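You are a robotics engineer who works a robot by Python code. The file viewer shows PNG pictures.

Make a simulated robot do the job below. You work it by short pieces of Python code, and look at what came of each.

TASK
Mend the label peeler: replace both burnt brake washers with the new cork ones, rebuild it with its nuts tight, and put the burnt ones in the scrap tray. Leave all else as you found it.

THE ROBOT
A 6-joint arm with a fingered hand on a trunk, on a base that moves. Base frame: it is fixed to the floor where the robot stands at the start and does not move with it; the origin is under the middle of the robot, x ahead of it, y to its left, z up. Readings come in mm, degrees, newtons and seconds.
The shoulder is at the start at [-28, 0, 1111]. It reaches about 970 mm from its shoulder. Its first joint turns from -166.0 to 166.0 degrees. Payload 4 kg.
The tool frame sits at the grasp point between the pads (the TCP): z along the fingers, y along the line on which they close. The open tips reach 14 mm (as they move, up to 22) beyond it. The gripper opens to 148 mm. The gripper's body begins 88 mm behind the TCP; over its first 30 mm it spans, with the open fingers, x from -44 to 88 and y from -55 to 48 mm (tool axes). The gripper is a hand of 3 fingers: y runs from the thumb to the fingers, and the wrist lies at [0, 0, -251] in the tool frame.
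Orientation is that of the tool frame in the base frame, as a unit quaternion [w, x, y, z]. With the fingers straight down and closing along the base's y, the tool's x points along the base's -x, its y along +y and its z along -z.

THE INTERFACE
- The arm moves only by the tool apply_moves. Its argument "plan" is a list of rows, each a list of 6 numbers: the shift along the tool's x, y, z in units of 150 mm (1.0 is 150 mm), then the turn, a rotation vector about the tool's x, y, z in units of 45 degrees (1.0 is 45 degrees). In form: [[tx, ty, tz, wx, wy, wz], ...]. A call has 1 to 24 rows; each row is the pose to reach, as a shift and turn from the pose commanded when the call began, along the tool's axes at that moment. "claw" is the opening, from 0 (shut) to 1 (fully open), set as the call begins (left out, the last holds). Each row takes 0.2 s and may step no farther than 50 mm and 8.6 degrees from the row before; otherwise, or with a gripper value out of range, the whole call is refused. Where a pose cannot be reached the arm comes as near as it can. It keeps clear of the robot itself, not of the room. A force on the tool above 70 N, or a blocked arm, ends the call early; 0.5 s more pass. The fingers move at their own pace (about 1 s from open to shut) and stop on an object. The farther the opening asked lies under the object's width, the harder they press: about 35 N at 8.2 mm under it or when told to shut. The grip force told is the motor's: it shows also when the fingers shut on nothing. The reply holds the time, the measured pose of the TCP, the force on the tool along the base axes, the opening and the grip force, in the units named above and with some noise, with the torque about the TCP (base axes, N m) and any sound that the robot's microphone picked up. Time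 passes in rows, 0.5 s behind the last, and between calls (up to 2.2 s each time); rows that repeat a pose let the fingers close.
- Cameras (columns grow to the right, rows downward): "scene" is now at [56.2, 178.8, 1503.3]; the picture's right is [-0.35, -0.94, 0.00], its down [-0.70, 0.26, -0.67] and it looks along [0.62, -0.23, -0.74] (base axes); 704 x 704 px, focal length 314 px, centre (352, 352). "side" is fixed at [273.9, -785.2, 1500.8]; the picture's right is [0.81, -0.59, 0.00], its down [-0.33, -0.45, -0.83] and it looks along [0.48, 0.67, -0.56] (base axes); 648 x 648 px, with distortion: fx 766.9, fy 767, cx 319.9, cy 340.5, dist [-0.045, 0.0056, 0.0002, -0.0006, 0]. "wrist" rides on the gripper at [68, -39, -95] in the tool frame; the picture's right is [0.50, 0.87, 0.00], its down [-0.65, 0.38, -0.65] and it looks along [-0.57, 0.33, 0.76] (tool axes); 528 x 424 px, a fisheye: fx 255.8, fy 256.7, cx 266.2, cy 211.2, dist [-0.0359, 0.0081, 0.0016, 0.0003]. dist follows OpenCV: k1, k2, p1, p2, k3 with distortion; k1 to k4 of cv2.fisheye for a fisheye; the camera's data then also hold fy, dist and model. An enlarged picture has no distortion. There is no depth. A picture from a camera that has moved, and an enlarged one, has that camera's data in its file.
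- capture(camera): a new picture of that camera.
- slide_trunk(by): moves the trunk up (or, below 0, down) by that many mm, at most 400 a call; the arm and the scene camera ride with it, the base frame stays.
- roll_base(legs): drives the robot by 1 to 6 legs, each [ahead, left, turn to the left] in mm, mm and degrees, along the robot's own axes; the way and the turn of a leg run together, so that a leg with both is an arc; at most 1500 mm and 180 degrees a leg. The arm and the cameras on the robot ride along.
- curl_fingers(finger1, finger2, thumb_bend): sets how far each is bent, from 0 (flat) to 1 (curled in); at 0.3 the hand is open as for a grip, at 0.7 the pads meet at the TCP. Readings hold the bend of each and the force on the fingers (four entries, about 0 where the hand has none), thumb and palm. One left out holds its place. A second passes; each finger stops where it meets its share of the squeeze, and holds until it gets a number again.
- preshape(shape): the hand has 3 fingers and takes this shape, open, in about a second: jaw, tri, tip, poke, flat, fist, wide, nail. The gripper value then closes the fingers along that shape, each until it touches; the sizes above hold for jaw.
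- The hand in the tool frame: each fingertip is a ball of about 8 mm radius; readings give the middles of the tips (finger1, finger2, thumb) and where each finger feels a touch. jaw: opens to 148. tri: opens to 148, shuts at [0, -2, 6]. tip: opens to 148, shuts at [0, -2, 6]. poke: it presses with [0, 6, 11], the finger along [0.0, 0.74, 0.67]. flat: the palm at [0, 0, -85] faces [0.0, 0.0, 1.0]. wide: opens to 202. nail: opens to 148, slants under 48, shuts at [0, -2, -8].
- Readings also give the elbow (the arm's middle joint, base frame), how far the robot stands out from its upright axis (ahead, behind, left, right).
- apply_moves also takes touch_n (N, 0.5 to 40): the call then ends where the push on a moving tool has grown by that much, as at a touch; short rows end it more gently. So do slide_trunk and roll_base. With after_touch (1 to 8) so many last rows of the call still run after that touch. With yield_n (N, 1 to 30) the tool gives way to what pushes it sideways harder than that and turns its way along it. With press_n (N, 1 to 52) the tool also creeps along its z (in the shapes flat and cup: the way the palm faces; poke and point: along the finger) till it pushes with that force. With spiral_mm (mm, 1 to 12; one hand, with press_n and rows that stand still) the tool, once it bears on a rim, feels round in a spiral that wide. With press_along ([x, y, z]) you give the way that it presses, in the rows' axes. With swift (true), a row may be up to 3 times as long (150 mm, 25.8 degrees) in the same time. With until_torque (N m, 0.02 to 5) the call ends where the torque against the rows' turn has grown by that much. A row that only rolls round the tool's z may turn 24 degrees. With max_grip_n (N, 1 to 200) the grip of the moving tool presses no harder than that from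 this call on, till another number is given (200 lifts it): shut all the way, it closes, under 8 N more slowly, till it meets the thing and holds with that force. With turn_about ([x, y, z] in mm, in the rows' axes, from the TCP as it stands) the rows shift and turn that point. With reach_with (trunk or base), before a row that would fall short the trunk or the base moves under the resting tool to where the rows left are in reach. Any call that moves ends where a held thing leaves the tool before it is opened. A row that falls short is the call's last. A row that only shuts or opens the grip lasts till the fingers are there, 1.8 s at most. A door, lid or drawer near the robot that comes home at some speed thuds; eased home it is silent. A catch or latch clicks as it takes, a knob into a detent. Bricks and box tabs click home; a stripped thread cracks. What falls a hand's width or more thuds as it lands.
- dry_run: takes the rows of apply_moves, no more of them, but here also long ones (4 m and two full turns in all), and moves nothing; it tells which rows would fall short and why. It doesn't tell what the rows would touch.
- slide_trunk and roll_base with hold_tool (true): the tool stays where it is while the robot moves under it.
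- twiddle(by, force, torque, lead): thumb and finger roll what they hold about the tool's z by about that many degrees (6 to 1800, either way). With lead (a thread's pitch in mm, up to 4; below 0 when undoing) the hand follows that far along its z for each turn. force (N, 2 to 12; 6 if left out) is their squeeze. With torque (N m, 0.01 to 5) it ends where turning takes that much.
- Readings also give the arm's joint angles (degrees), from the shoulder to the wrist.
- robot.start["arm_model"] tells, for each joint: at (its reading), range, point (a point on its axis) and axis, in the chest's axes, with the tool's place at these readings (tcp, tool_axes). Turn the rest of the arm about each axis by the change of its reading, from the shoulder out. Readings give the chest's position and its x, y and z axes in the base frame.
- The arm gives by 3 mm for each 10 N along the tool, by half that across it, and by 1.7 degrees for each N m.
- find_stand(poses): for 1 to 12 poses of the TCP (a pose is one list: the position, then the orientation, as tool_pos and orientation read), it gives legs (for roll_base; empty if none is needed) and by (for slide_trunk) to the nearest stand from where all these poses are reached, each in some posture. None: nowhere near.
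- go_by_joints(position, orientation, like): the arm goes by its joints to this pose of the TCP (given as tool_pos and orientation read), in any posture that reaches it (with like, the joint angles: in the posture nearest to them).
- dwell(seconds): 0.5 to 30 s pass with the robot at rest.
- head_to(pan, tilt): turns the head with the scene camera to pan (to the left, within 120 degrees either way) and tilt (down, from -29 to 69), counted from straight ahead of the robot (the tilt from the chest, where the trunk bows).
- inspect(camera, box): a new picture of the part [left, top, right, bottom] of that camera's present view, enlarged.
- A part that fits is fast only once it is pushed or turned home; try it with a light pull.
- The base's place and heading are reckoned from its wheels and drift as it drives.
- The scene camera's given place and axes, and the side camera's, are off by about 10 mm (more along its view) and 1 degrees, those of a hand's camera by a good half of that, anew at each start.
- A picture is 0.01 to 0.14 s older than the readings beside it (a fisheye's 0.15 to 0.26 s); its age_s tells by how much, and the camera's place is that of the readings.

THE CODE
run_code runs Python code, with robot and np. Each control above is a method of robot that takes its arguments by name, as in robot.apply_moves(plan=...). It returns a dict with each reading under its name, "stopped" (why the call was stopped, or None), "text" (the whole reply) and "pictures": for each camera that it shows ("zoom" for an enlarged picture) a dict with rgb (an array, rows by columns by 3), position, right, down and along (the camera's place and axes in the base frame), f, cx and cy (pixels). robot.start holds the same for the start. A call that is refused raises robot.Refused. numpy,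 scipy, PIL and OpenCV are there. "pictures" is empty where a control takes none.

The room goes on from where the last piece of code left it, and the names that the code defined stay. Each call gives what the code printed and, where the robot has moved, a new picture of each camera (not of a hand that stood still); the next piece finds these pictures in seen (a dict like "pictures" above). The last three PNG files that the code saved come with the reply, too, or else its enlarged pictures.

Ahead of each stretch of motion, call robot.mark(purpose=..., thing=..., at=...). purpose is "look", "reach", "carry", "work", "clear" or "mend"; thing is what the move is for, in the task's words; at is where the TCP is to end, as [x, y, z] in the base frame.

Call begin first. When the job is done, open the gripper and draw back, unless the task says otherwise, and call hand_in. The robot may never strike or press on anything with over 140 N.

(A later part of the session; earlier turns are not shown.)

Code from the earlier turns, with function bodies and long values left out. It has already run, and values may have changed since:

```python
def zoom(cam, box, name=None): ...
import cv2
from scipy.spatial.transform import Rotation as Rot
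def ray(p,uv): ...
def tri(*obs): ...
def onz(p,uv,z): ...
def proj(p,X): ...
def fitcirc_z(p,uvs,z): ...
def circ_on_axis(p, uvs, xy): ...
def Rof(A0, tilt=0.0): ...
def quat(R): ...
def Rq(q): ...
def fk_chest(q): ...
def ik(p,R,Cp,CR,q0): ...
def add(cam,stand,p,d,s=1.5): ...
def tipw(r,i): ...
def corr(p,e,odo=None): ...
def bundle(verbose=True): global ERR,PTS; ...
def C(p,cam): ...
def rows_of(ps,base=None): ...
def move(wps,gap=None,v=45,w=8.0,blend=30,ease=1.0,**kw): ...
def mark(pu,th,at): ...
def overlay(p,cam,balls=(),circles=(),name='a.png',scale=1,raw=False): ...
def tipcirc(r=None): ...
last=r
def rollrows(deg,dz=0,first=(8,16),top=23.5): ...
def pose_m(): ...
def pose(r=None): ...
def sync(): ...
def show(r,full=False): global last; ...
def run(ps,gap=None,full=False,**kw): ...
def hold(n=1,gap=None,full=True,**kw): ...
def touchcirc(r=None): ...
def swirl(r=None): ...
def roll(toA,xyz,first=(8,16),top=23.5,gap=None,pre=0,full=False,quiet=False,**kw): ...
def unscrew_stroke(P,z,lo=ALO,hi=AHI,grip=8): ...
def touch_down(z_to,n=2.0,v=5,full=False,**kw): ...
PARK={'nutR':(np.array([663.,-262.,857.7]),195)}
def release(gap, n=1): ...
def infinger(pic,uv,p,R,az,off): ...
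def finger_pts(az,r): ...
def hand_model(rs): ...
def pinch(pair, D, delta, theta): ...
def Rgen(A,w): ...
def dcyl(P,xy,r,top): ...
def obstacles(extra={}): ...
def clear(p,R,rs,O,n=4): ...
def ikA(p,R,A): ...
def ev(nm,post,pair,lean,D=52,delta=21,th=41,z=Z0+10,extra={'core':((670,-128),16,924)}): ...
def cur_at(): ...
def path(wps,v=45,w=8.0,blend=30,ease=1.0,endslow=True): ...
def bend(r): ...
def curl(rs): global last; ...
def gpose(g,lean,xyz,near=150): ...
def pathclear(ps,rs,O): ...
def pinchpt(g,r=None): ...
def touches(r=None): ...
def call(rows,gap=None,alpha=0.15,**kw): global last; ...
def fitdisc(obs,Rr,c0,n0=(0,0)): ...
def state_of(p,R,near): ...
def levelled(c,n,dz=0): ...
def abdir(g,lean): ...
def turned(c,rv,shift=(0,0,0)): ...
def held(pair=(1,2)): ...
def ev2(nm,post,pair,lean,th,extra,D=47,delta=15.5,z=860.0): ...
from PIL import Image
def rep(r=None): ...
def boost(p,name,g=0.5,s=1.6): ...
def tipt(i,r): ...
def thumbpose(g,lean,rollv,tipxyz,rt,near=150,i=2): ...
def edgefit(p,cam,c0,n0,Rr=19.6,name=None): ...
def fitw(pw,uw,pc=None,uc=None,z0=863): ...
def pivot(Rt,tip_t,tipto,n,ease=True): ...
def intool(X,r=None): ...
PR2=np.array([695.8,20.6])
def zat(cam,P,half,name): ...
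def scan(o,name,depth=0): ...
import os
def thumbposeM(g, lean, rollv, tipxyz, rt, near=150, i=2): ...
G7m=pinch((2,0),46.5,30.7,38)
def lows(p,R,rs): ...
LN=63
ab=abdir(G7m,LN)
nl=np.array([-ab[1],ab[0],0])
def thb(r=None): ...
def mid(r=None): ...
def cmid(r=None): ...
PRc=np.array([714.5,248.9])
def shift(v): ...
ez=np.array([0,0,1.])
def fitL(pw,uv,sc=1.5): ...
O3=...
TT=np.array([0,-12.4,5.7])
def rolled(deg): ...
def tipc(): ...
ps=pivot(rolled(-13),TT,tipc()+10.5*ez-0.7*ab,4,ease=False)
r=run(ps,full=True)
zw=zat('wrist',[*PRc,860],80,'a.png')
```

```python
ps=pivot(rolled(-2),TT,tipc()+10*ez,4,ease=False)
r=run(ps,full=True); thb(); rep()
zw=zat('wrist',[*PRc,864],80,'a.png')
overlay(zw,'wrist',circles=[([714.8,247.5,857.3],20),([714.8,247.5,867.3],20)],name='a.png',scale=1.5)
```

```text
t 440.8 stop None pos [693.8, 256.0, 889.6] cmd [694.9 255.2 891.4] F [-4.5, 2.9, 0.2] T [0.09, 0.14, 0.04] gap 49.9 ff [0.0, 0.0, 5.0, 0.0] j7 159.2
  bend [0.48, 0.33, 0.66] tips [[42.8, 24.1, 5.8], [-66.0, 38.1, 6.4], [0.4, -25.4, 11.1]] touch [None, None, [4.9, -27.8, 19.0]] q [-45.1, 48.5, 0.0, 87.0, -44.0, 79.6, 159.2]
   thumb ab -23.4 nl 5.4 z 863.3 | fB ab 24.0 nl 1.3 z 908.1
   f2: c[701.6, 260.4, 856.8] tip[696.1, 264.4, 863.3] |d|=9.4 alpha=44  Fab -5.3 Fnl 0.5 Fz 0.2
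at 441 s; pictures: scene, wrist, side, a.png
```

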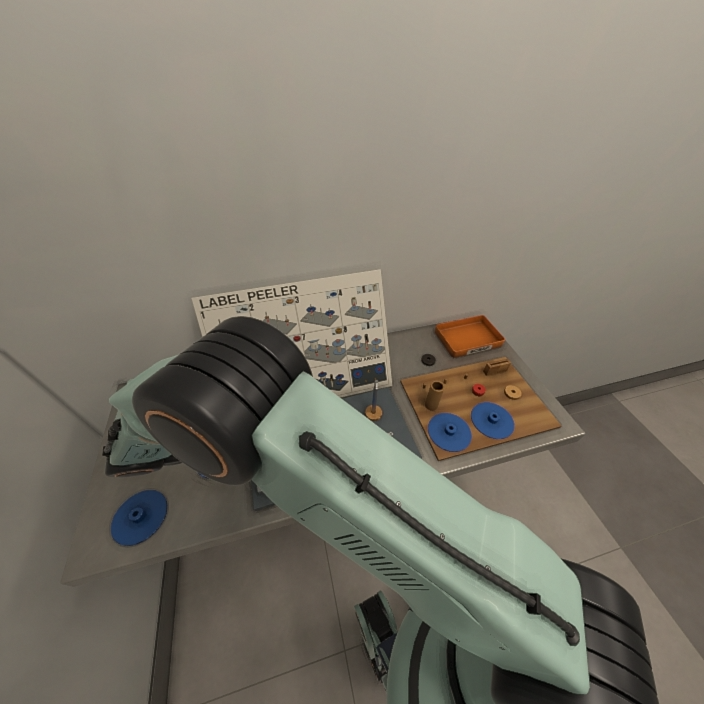

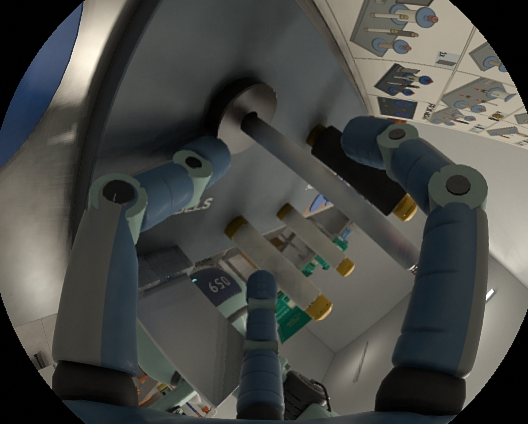

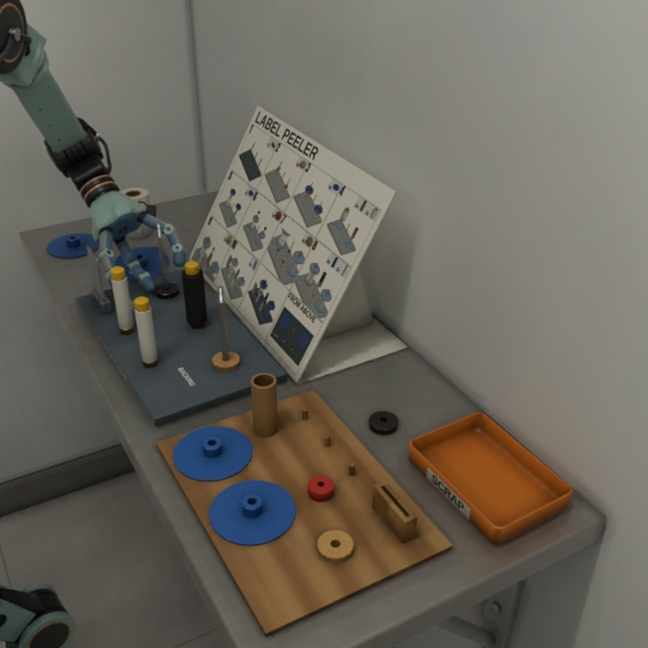

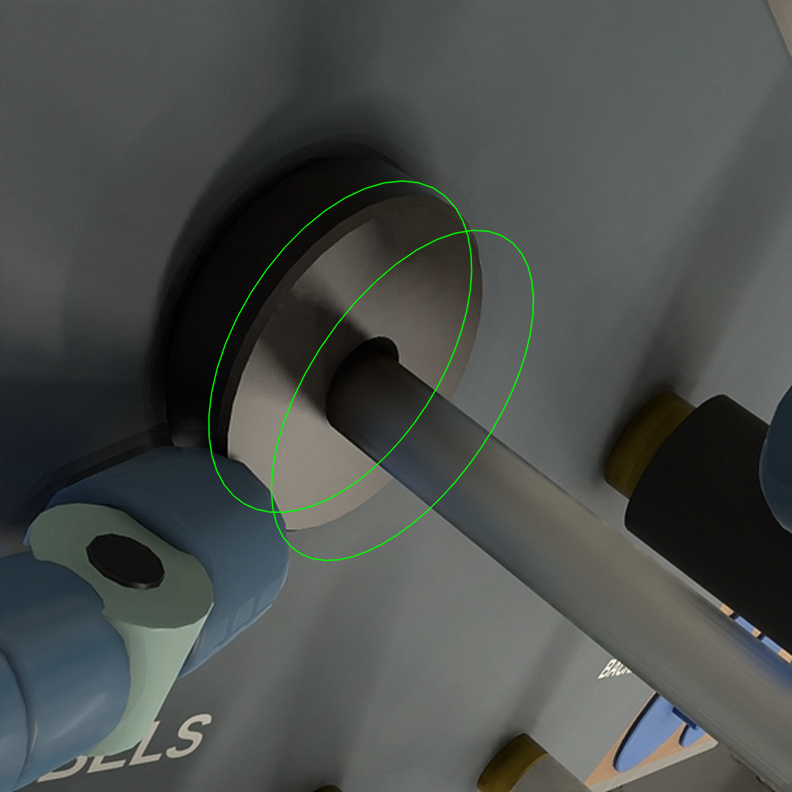

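```python
c_,n_=fitL(zw,[(228,440),(233,395),(252,340),(285,283),(325,236),(370,205),(410,194),(445,202),(470,230),(482,275),(478,325),(455,395),(385,490),(340,520),(300,530)])
print(last['text'])
Image.fromarray(boost(zw['rgb']) if False else np.clip(zw['rgb'].astype(float)**0.6*255**0.4*1.2,0,255).astype(np.uint8)).resize((900,900),Image.BICUBIC).save('a.png')
zs=zat('side',[*PRc,865],54,'b.png')
```

```text
(array([715. , 249.4, 861.5]), array([0.053, 0.01 , 0.999]), np.float64(3.1), 0.06) | ab 0.2 nl 0.7 tilt ab 2.4 nl 1.9 top at thumb side 862.3, far side 860.7
clock: 440.8
tool_pos: [693.8, 256.0, 889.6]
orientation: [0.414, 0.908, 0.016, 0.06]
contact_force: [-4.5, 2.9, 0.2]
torque: [0.09, 0.14, 0.04]
finger_gap: 49.9
finger_force: 2.0
shape: fingers
bend: [0.48, 0.33, 0.66]
finger forces: [0.0, 0.0, 0.0, 0.1, 5.0, 0.0]
fingertips: [[42.8, 24.1, 5.8], [-66.0, 38.1, 6.4], [0.4, -25.4, 11.1]]
touch: [-, -, [4.9, -27.8, 19.0]]
joint angles: [-45.1, 48.5, 0.0, 87.0, -44.0, 79.6, 159.2]
elbow: [503.2, 253.2, 1294.1]
joints allow a turn about the tool's z of: [10.0, -330.0]
trunk travel left (down, up): [-262.0, 55.0]
robot x, y, heading: [290.9, 37.5, -0.4]
stands out: [484.0, 287.0, 468.0, 260.0]
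chest position: [229.4, 38.2, 1115.1]
chest axes: [[0.9895, -0.0042, -0.1442], [0.0042, 1.0, -0.0002], [0.1442, -0.0004, 0.9896]]
head pan, tilt: [-20.6, 48.1]
at 441 s; pictures: a.png, b.png
```

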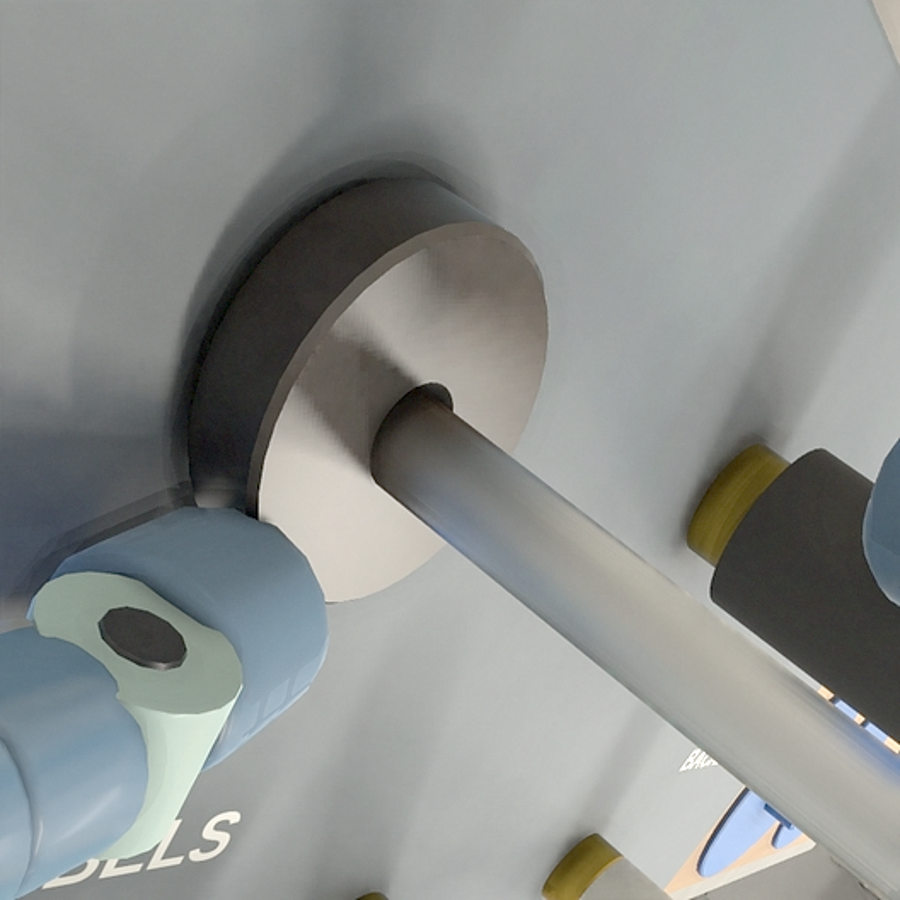

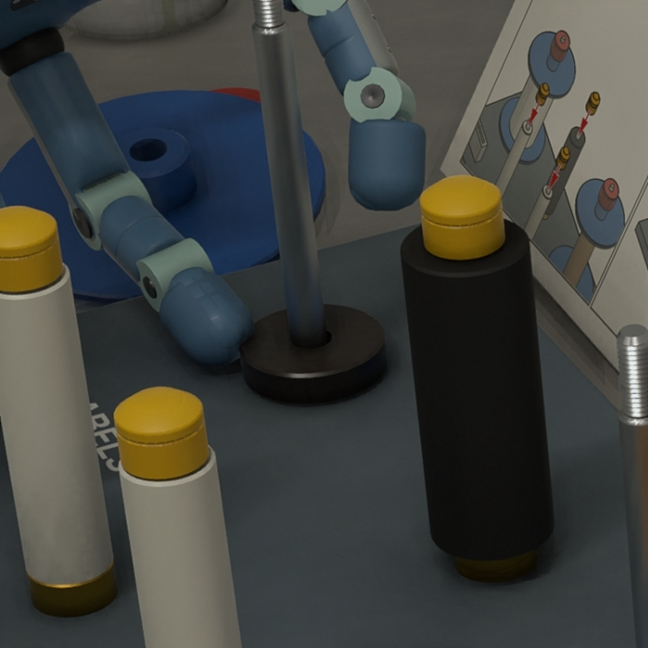

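```python
r=curl([None,None,5]); thb(); rep(); print(r['finger_force'])
zw=zat('wrist',[*PRc,868],80,'a.png')
overlay(zw,'wrist',circles=[([714.8,247.5,857.3],20),([714.8,247.5,867.3],20)],name='a.png',scale=1.5)
zs=zat('side',[*PRc,865],54,'b.png')
```

```text
t 441.7 stop None pos [694.9, 253.3, 890.7] cmd [694.9 255.2 891.4] F [-0.6, -0.2, -0.1] T [0.02, -0.02, 0.01] gap 41.4 ff [0.1, 0.0, 0.1, 0.0] j7 159.4
  bend [0.48, 0.33, 0.68] tips [[42.8, 24.1, 5.8], [-66.0, 38.1, 6.4], [-0.5, -12.8, 7.0]] touch None q [-45.0, 48.6, 0.0, 86.9, -44.3, 79.7, 159.4]
  r [49.1 76.2 12.8]
   thumb ab -20.2 nl -1.9 z 876.4 | fB ab 26.1 nl -0.6 z 909.5
     Fab -0.4 Fnl -0.5 Fz -0.1
0.0
at 442 s; pictures: scene, wrist, side, a.png, b.png
```

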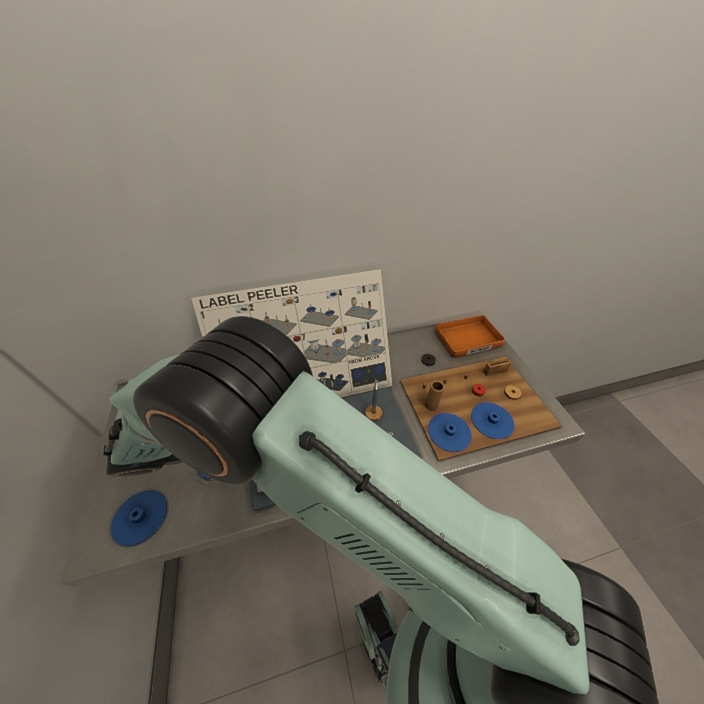

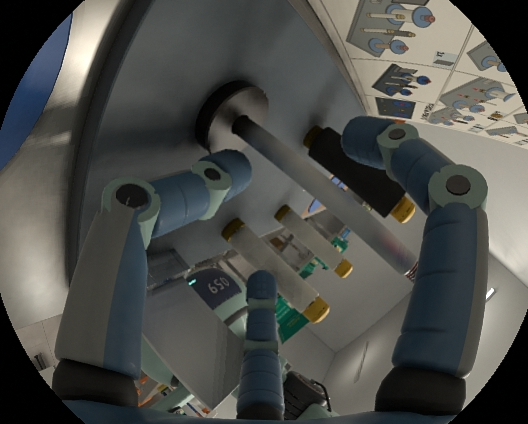

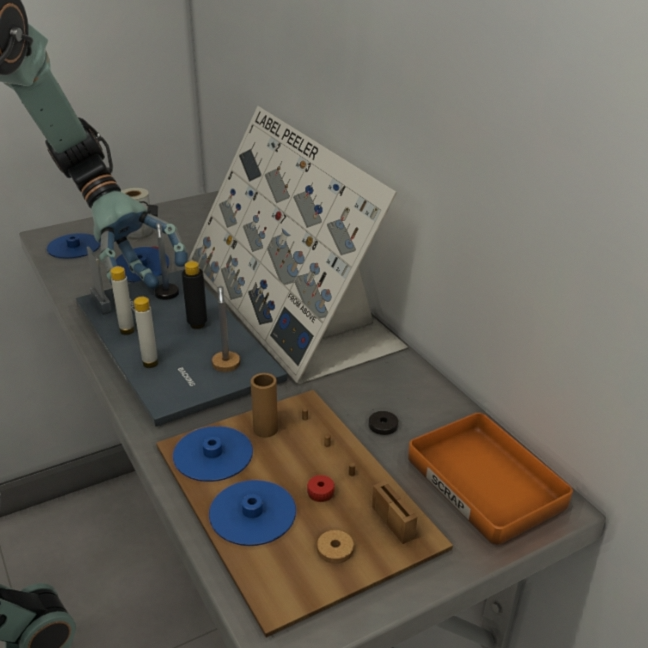

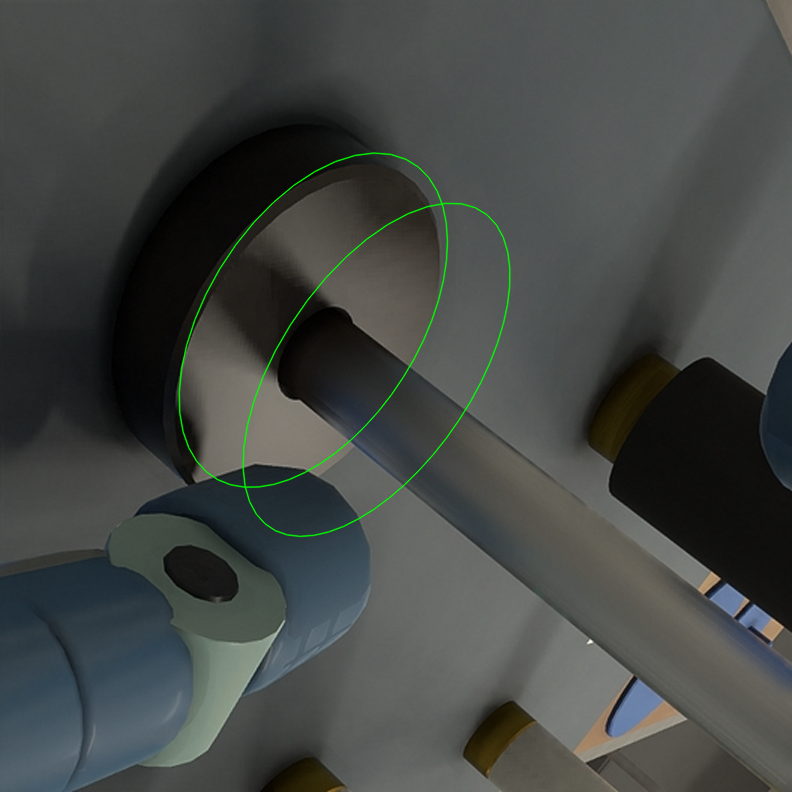

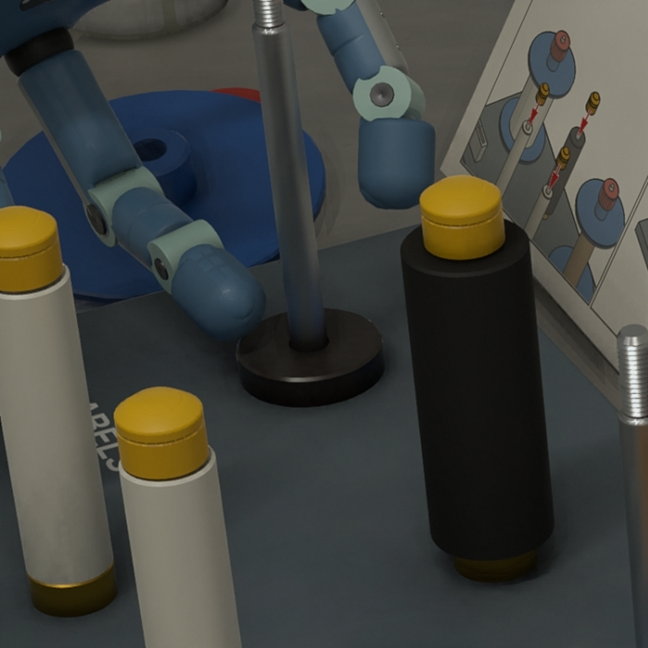

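```python
zs_flat=zs
for phi in (0,20,30,35,40):
  for rl,dz,d in [(-21,0,31),(-21,0,24.5),(-29,12,24.5)]:
    n=np.cos(np.radians(phi))*ab+np.sin(np.radians(phi))*nl
    p,A,w=thumbpose(G7m,LN,rl,np.r_[PRc-d*n[:2],858.5+dz],12.4,20); R=Rgen(A,w)
    print(phi,rl,dz,d,clear(p,R,[49,76,12.4],O3,5))
print(sorted(os.listdir('pics'))[-12:],len(os.listdir('pics')))
r=robot.capture(camera='wrist'); print(last['fingertips'])
```

```text
0 -21 0 31 [(6.3, 'f0', 'Lpost'), (13.3, 'f1', 'plate'), (16.1, 'f2', 'Lpost'), (18.4, 'f2', 'lf'), (21.4, 'f1', 'W1')]
0 -21 0 24.5 [(9.6, 'f2', 'Lpost'), (12.8, 'f0', 'Lpost'), (18.1, 'f2', 'lf'), (19.7, 'f1', 'plate'), (21.3, 'f1', 'W1')]
0 -29 12 24.5 [(9.4, 'f0', 'Lpost'), (9.7, 'f2', 'Lpost'), (11.5, 'f1', 'plate'), (21.3, 'f1', 'W1'), (22.9, 'f2', 'lf')]
20 -21 0 31 [(10.3, 'f0', 'Lpost'), (10.7, 'f1', 'W1'), (13.4, 'f1', 'plate'), (16.0, 'f2', 'Lpost'), (17.8, 'palm', 'Lpost')]
20 -21 0 24.5 [(9.5, 'f2', 'Lpost'), (13.0, 'f1', 'W1'), (15.5, 'f0', 'Lpost'), (16.6, 'palm', 'Lpost'), (19.7, 'f1', 'plate')]
20 -29 12 24.5 [(9.6, 'f2', 'Lpost'), (10.7, 'f1', 'plate'), (11.8, 'f0', 'Lpost'), (12.9, 'f1', 'W1'), (24.4, 'palm', 'Lpost')]
30 -21 0 31 [(5.7, 'f1', 'W1'), (11.8, 'f0', 'Lpost'), (12.5, 'palm', 'Lpost'), (14.7, 'f1', 'plate'), (16.0, 'f2', 'Lpost')]
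30 -21 0 24.5 [(9.5, 'f1', 'W1'), (9.5, 'f2', 'Lpost'), (12.4, 'palm', 'Lpost'), (17.6, 'f0', 'Lpost'), (20.8, 'f1', 'plate')]
30 -29 12 24.5 [(9.0, 'f1', 'W1'), (9.5, 'f2', 'Lpost'), (11.4, 'f1', 'plate'), (11.8, 'f0', 'Lpost'), (20.1, 'palm', 'Lpost')]
35 -21 0 31 [(3.5, 'f1', 'W1'), (9.8, 'palm', 'Lpost'), (10.6, 'f0', 'Lpost'), (15.8, 'f1', 'plate'), (15.9, 'f2', 'Lpost')]
35 -21 0 24.5 [(7.9, 'f1', 'W1'), (9.5, 'f2', 'Lpost'), (10.2, 'palm', 'Lpost'), (16.8, 'f0', 'Lpost'), (21.6, 'f1', 'plate')]
35 -29 12 24.5 [(7.2, 'f1', 'W1'), (9.5, 'f2', 'Lpost'), (11.6, 'f0', 'Lpost'), (11.9, 'f1', 'plate'), (18.0, 'palm', 'Lpost')]
40 -21 0 31 [(1.5, 'f1', 'W1'), (7.1, 'palm', 'Lpost'), (9.9, 'f0', 'Lpost'), (15.6, 'f2', 'Lpost'), (17.3, 'f1', 'plate')]
40 -21 0 24.5 [(6.6, 'f1', 'W1'), (8.1, 'palm', 'Lpost'), (9.2, 'f2', 'Lpost'), (16.0, 'f0', 'Lpost'), (22.6, 'f1', 'plate')]
40 -29 12 24.5 [(5.6, 'f1', 'W1'), (9.2, 'f2', 'Lpost'), (10.8, 'f0', 'Lpost'), (12.8, 'f1', 'plate'), (15.9, 'palm', 'Lpost')]
['676_zoom.json', '676_zoom.png', '677_side.json', '677_side.png', '678_zoom.json', '678_zoom.png', '679_scene.json', '679_scene.png', '679_side.json', '679_side.png', '679_wrist.json', '679_wrist.png'] 1392
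[[42.8, 24.1, 5.8], [-66.0, 38.1, 6.4], [-0.5, -12.8, 7.0]]
at 442 s; pictures: none, as the robot has not moved
```

```python
import json,glob
fs=sorted([f for f in os.listdir('pics') if f.endswith('_side.png')],key=lambda s:int(s.split('_')[0]))[-16:]
tiles=[]
for f in fs:
    im=np.array(Image.open('pics/'+f).convert('RGB')).astype(float); g=im.mean(2)
    win=g[283:303,169:176]; bg=np.median(g[299:303,169:176]); col=win.mean(1)
    # lower edge of the dark washer
    lo=col[:18].min(); th=(lo+bg)/2; k=np.where(col<th)[0].max(); e=k+(th-col[k])/(col[k+1]-col[k])
    print(f,round(283+e,2),end=' | ')
    tiles.append(cv2.resize(np.clip(im[272:308,146:186]*2.2,0,255).astype(np.uint8),None,fx=6,fy=6,interpolation=cv2.INTER_CUBIC))
Image.fromarray(np.vstack([np.hstack(tiles[i:i+4]) for i in range(0,16,4)])).save('a.png')
```

```text
629_side.png 298.25 | 632_side.png 298.21 | 633_side.png 298.15 | 639_side.png 298.16 | 643_side.png 298.17 | 645_side.png 298.17 | 647_side.png 298.24 | 651_side.png 298.27 | 655_side.png 298.28 | 659_side.png 298.2 | 663_side.png 298.29 | 667_side.png 298.06 | 671_side.png 297.91 | 672_side.png 297.83 | 677_side.png 298.19 | 679_side.png 298.19 |
at 442 s; pictures: a.png
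```

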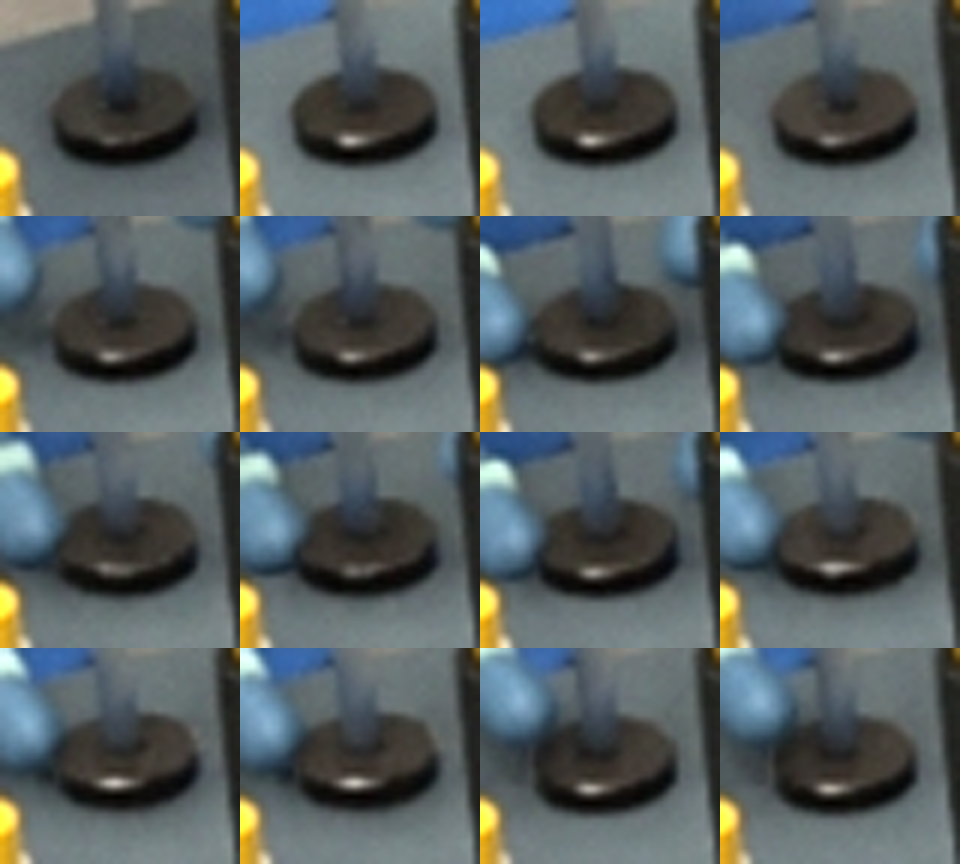

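```python
fs=sorted([f for f in os.listdir('pics') if f.endswith('_side.png')],key=lambda s:int(s.split('_')[0]))
print(json.load(open('pics/679_wrist.json')))
rows_=[]
for f in fs:
    n=int(f.split('_')[0])
    if not os.path.exists(f'pics/{n}_wrist.json'): continue
    J=json.load(open(f'pics/{n}_wrist.json'))
    im=np.array(Image.open('pics/'+f).convert('RGB')).astype(float)
    rows_.append((n,J,im))
print(len(rows_))
Rc_=np.array([[0.50,0.87,0],[-0.65,0.38,-0.65],[-0.57,0.33,0.76]]); U,_,Vt=np.linalg.svd(Rc_); Rc_=U@Vt
sel=[]
for n,J,im in rows_:
    Rw=np.array([J['right'],J['down'],J['along']]).T@Rc_; p=np.array(J['position'])-Rw@np.array([68,-39,-95.])
    if np.linalg.norm(p[:2]-PR2)<45 and np.degrees(np.arccos(-Rw[2,2]))>20: sel.append((n,p.round(0),round(np.degrees(np.arccos(-Rw[2,2]))),im))
print(len(sel)); print([(s[0],s[1][2],s[2]) for s in sel])
tiles=[]
for n,p,th,im in sel[-24:]:
    t_=cv2.resize(np.clip(im[332:384,202:254]*2.0,0,255).astype(np.uint8),None,fx=4,fy=4,interpolation=cv2.INTER_CUBIC)
    t_=np.ascontiguousarray(t_); cv2.putText(t_,f'{n} z{p[2]:.0f} {th}',(2,14),0,0.5,(255,255,0),1); cv2.line(t_,(0,156),(208,156),(0,255,0),1); tiles.append(t_)
Image.fromarray(np.vstack([np.hstack(tiles[i:i+6]) for i in range(0,24,6)])).save('a.png')
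```

```text
{'position': [751.1, 357.8, 928.3], 'right': [0.474, -0.5262, 0.706], 'down': [-0.7406, 0.1954, 0.643], 'along': [-0.4764, -0.8276, -0.2971], 'f': 255.8, 'cx': 266.2, 'cy': 211.2, 'fy': 256.7, 'dist': [-0.0359, 0.0081, 0.0016, 0.0003], 'model': 'fisheye', 'age_s': 0.184}
121
code202:16: RuntimeWarning: invalid value encountered in arccos
  if np.linalg.norm(p[:2]-PR2)<45 and np.degrees(np.arccos(-Rw[2,2]))>20: sel.append((n,p.round(0),round(np.degrees(np.arccos(-Rw[2,2]))),im))
64
[(162, np.float64(910.0), 39), (166, np.float64(888.0), 39), (174, np.float64(884.0), 39), (178, np.float64(917.0), 39), (196, np.float64(889.0), 41), (202, np.float64(875.0), 41), (205, np.float64(874.0), 41), (209, np.float64(873.0), 41), (214, np.float64(882.0), 41), (218, np.float64(873.0), 41), (223, np.float64(893.0), 41), (230, np.float64(877.0), 41), (236, np.float64(873.0), 41), (241, np.float64(874.0), 41), (246, np.float64(872.0), 41), (250, np.float64(891.0), 41), (254, np.float64(973.0), 41), (261, np.float64(877.0), 41), (265, np.float64(906.0), 41), (269, np.float64(922.0), 41), (276, np.float64(876.0), 41), (281, np.float64(875.0), 41), (286, np.float64(876.0), 41), (291, np.float64(927.0), 41), (295, np.float64(939.0), 41), (301, np.float64(878.0), 41), (305, np.float64(928.0), 41), (316, np.float64(928.0), 41), (323, np.float64(875.0), 50), (329, np.float64(874.0), 50), (331, np.float64(874.0), 50), (334, np.float64(875.0), 50), (338, np.float64(872.0), 50), (346, np.float64(877.0), 50), (352, np.float64(873.0), 50), (356, np.float64(874.0), 50), (358, np.float64(875.0), 50), (362, np.float64(874.0), 50), (367, np.float64(874.0), 50), (372, np.float64(887.0), 50), (378, np.float64(887.0), 50), (384, np.float64(870.0), 41), (387, np.float64(872.0), 41), (389, np.float64(871.0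), 41), (393, np.float64(872.0), 41), (398, np.float64(891.0), 40), (401, np.float64(889.0), 40), (407, np.float64(870.0), 42), (410, np.float64(871.0), 42), (414, np.float64(892.0), 42), (419, np.float64(870.0), 42), (423, np.float64(879.0), 42), (427, np.float64(897.0), 42), (433, np.float64(878.0), 42), (437, np.float64(871.0), 42), (441, np.float64(871.0), 41), (443, np.float64(871.0), 41), (445, np.float64(871.0), 41), (449, np.float64(888.0), 41), (455, np.float64(882.0), 41), (458, np.float64(877.0), 41), (462, np.float64(876.0), 41), (465, np.float64(916.0), 41), (471, np.float64(1006.0), 41)]
at 442 s; pictures: a.png
```

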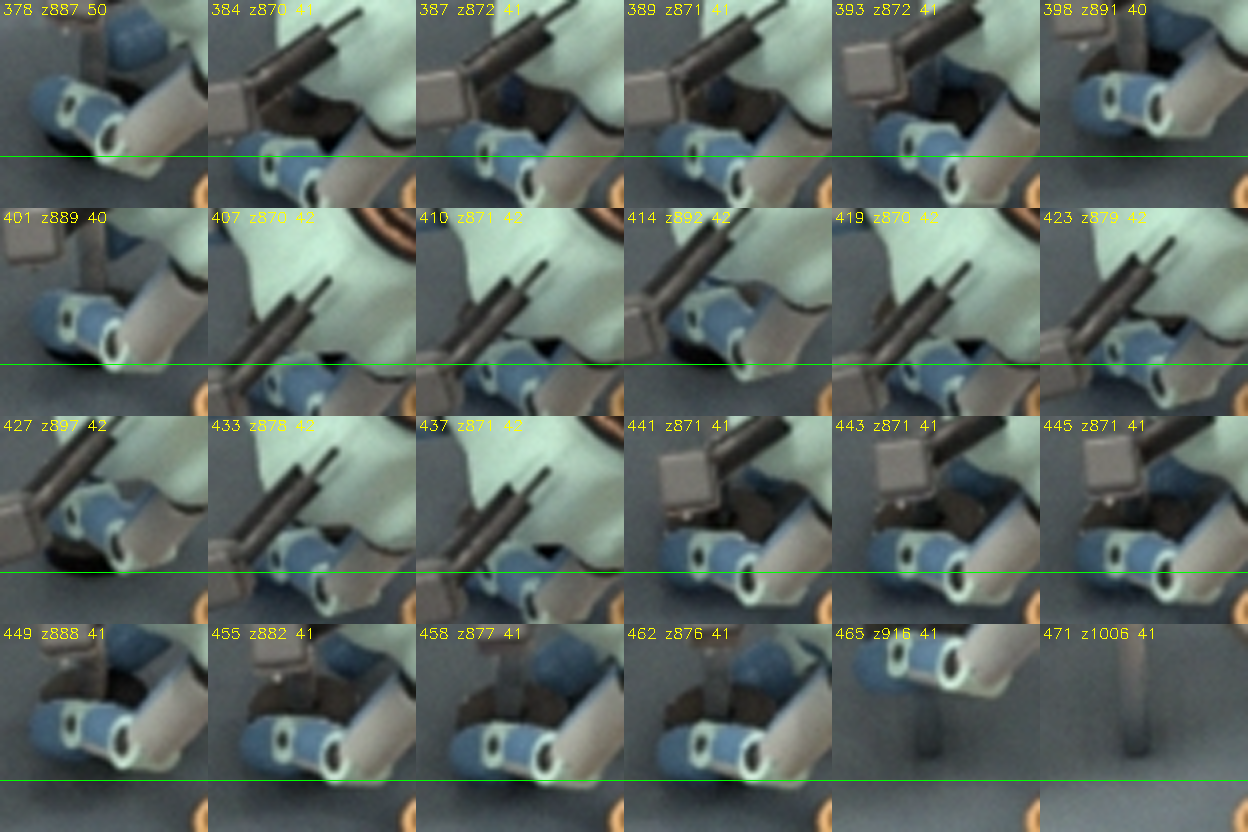

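```python
tiles=[]
abR=np.array([0.866,0.5,0]); nlR=np.array([-0.5,0.866,0]); ldR=-nlR
for n,J,im in rows_:
    if n in (384,389,393,398,401,433,437,441,443,445,449,455,458,462,465,471):
        Rw=np.array([J['right'],J['down'],J['along']]).T@Rc_; p=np.array(J['position'])-Rw@np.array([68,-39,-95.])
        w=np.array(Image.open(f'pics/{n}_wrist.png').convert('RGB')).astype(float)
        t_=cv2.resize(np.clip((w[120:280,180:340]/255)**0.6*300,0,255).astype(np.uint8),None,fx=2,fy=2,interpolation=cv2.INTER_CUBIC)
        t_=np.ascontiguousarray(t_); cv2.putText(t_,f'{n} z{p[2]:.0f}',(2,14),0,0.5,(255,255,0),1); tiles.append(t_)
        th_=p+Rw@np.array([0,-12,5.8]); fb=p+Rw@np.array([-41*0.866,41*0.5,5.8]); o=np.r_[PR2,0]
        v=fb-th_; 
        print(n,'thumb nominal ab %.1f lean %.1f z %.1f | partner(41) ab %.1f lean %.1f z %.1f'%((th_-o)@abR,(th_-o)@ldR,th_[2],(fb-o)@abR,(fb-o)@ldR,fb[2]),'axis',(Rw[:,2]@np.c_[abR,ldR,ez]).round(3))
Image.fromarray(np.vstack([np.hstack(tiles[i:i+4]) for i in range(0,16,4)])).save('a.png')
```

```text
384 thumb nominal ab -31.3 lean 1.6 z 858.6 | partner(41) ab 16.3 lean 3.1 z 865.7 axis [ 0.135 -0.638 -0.758]
389 thumb nominal ab -25.2 lean 1.0 z 859.5 | partner(41) ab 22.4 lean 2.5 z 866.6 axis [ 0.134 -0.637 -0.76 ]
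393 thumb nominal ab -20.5 lean 1.5 z 861.1 | partner(41) ab 27.3 lean 3.1 z 865.9 axis [ 0.097 -0.643 -0.76 ]
398 thumb nominal ab -20.7 lean 1.5 z 880.2 | partner(41) ab 27.2 lean 3.0 z 884.6 axis [ 0.09  -0.642 -0.762]
401 thumb nominal ab -25.9 lean 1.6 z 877.9 | partner(41) ab 22.0 lean 3.2 z 882.5 axis [ 0.095 -0.642 -0.761]
433 thumb nominal ab -21.9 lean 0.6 z 865.3 | partner(41) ab 23.1 lean -0.4 z 882.4 axis [ 0.268 -0.616 -0.741]
437 thumb nominal ab -21.7 lean -0.4 z 858.5 | partner(41) ab 23.2 lean -1.4 z 875.7 axis [ 0.269 -0.616 -0.74 ]
441 thumb nominal ab -21.7 lean 0.2 z 860.2 | partner(41) ab 26.3 lean -0.9 z 863.7 axis [ 0.04  -0.658 -0.752]
443 thumb nominal ab -21.8 lean 0.6 z 860.2 | partner(41) ab 26.3 lean -0.5 z 862.2 axis [ 0.018 -0.657 -0.754]
445 thumb nominal ab -21.3 lean 0.5 z 860.6 | partner(41) ab 26.8 lean -0.5 z 862.6 axis [ 0.018 -0.657 -0.754]
449 thumb nominal ab -21.5 lean -0.8 z 877.5 | partner(41) ab 26.6 lean -1.8 z 879.6 axis [ 0.018 -0.656 -0.754]
455 thumb nominal ab -18.9 lean -1.2 z 871.3 | partner(41) ab 29.2 lean -2.2 z 873.3 axis [ 0.017 -0.656 -0.755]
458 thumb nominal ab -20.2 lean 0.5 z 866.9 | partner(41) ab 27.9 lean -0.6 z 864.9 axis [-0.047 -0.658 -0.751]
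462 thumb nominal ab -21.6 lean 0.5 z 866.7 | partner(41) ab 26.4 lean -0.6 z 863.6 axis [-0.065 -0.656 -0.752]
465 thumb nominal ab -23.0 lean 0.2 z 906.7 | partner(41) ab 25.0 lean -1.0 z 903.7 axis [-0.064 -0.655 -0.753]
471 thumb nominal ab -23.1 lean 0.0 z 996.4 | partner(41) ab 24.9 lean -1.2 z 993.3 axis [-0.064 -0.656 -0.752]
at 442 s; pictures: a.png
```

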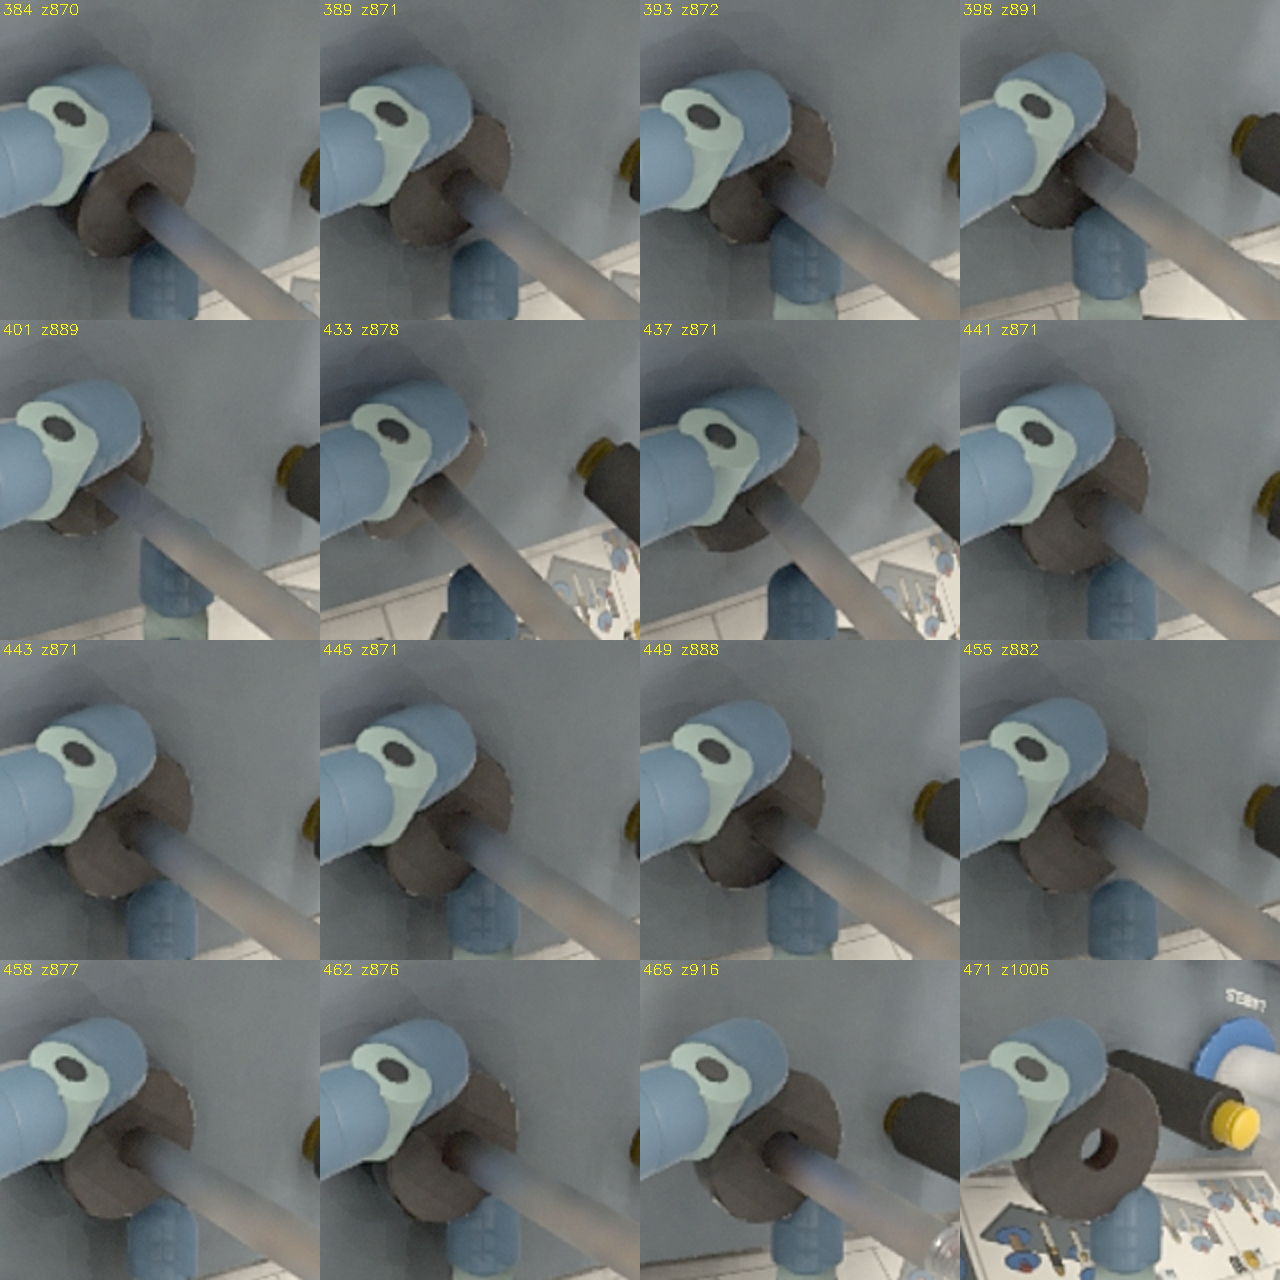

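```python
mark('mend','left burnt washer',[691,246,871])
r=curl([None,None,10]); thb()
phi=28; nn=np.cos(np.radians(phi))*ab+np.sin(np.radians(phi))*nl
PRc=np.array([714.4,248.4])
rt=float(np.hypot(*r['fingertips'][2][:2])); TT=np.array([0,-rt,5.8])
p,A,w=thumbpose(G7m,LN,-21,np.r_[PRc-30*nn[:2],867],rt,20)
ps=pivot(Rgen(A,w),TT,np.r_[PRc-30*nn[:2],868],3)
ps+= [(ps[-1][0]-ez*2.5*k,ps[-1][1]) for k in range(1,7)]
print(pathclear(ps[:6],[49,76,rt],O3))
r=run(ps[:3])
r=run(ps[3:],touch_n=2.0,full=True); thb(); rep()
```

```text
t 442.6 stop None pos [695.0, 253.4, 890.8] cmd [694.9 255.2 891.4] F [-0.2, 0.0, 0.2] T [-0.02, 0.02, -0.02] gap 40.4 ff [0.1, 0.1, 0.0, 0.0] j7 159.5
  bend [0.48, 0.33, 0.68] tips [[42.8, 24.1, 5.8], [-66.0, 38.1, 6.4], [-0.6, -11.5, 6.1]] touch None q [-45.0, 48.6, 0.0, 86.9, -44.4, 79.7, 159.5]
  r [49.1 76.2 11.5]
   thumb ab -20.3 nl -2.1 z 878.1 | fB ab 26.1 nl -0.4 z 909.6
(7.1, 'f1', 'W1', 2)
t 443.6 stop None pos [685.4, 243.2, 878.9] cmd [685.9 243.3 879.8] F [0.3, 0.0, -0.6] T [0.04, -0.04, 0.05] gap 40.4 ff [0.0, 0.0, 0.0, 0.0] j7 145.4
t 445.3 stop stopped in row 6: the force on the tool changed by as much as was asked; the commanded pose now lies on the row's line, as far along as the tool got pos [686.0, 242.3, 870.3] cmd [686.  243.4 870.2] F [0.9, -0.3, 4.0] T [-0.01, -0.03, 0.01] gap 40.3 ff [0.0, 0.1, 3.4, 0.0] j7 145.9
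  bend [0.48, 0.33, 0.68] tips [[42.8, 24.1, 5.8], [-66.0, 38.1, 6.4], [-0.1, -10.2, 5.6]] touch [None, None, [5.1, -11.7, 14.9]] q [-40.8, 47.9, 0.0, 86.9, -35.8, 75.7, 145.9]
   thumb ab -25.6 nl -15.7 z 859.4 | fB ab 26.2 nl -14.2 z 877.7
   f2: c[689.2, 241.2, 851.0] tip[684.5, 246.0, 859.4] |d|=10.8 alpha=51  Fab 0.9 Fnl 0.1 Fz 4.0
at 445 s; pictures: scene, wrist, side
```

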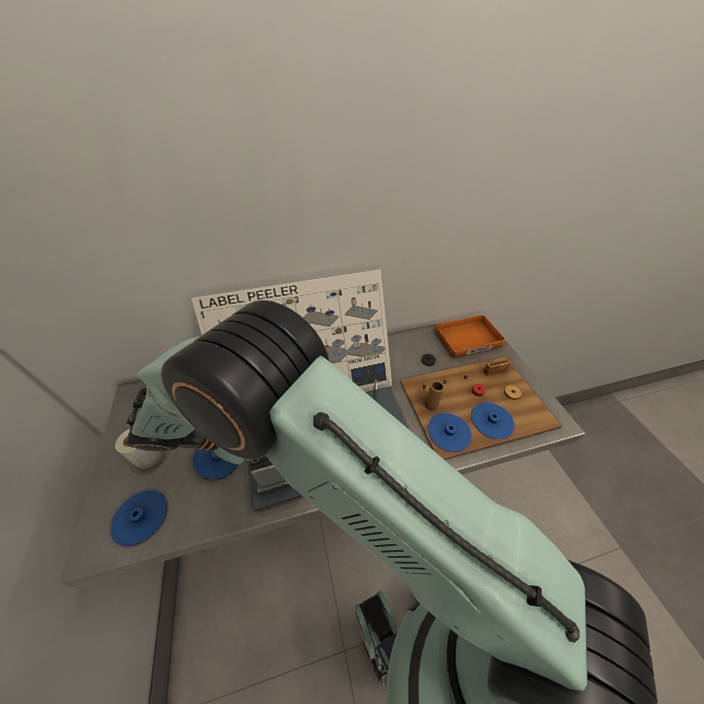

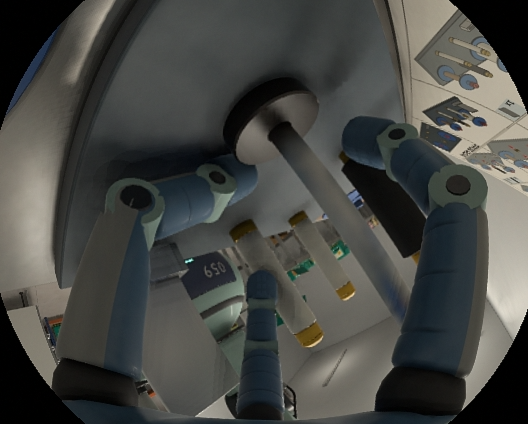

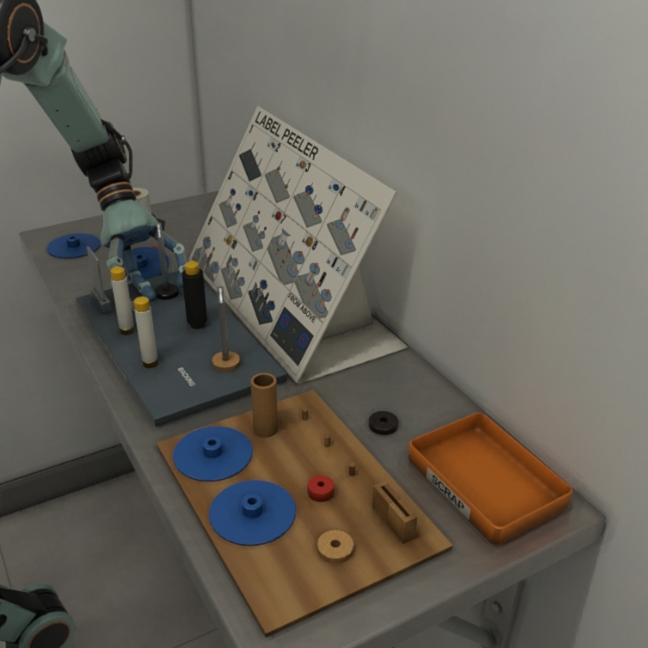

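```python
mark('work','left burnt washer',pose()[0]+7.5*nn+[0,0,8])
ps=[shift(nn*7.8*k/4) for k in range(1,5)]
r=run(ps,full=True); thb(); rep(); F=np.array(r['contact_force']); print('Fn',F@nn)
def sidez(name='b.png'):
    return zoom('side',[112,230,220,338],name)
zs0=sidez()
zw=zat('wrist',[*PRc,858],80,'a.png')
```

```text
t 446.6 stop None pos [692.5, 242.8, 871.0] cmd [693.8 243.5 870.2] F [-5.1, -1.1, 5.0] T [-0.01, 0.06, 0.07] gap 40.4 ff [0.0, 0.0, 7.9, 0.0] j7 144.9
  bend [0.48, 0.33, 0.68] tips [[42.8, 24.1, 5.8], [-66.0, 38.1, 6.4], [-0.1, -10.2, 5.6]] touch [None, None, [4.7, -14.3, 6.5]] q [-40.5, 48.5, 0.0, 85.4, -35.8, 76.4, 144.9]
   thumb ab -20.0 nl -12.4 z 860.1 | fB ab 31.7 nl -10.6 z 878.4
   f2: c[695.2, 249.2, 856.2] tip[691.0, 246.5, 860.1] |d|=6.3 alpha=38  Fab -4.0 Fnl -3.3 Fz 5.0
Fn -5.118420892378607
at 447 s; pictures: scene, wrist, side, b.png, a.png
```

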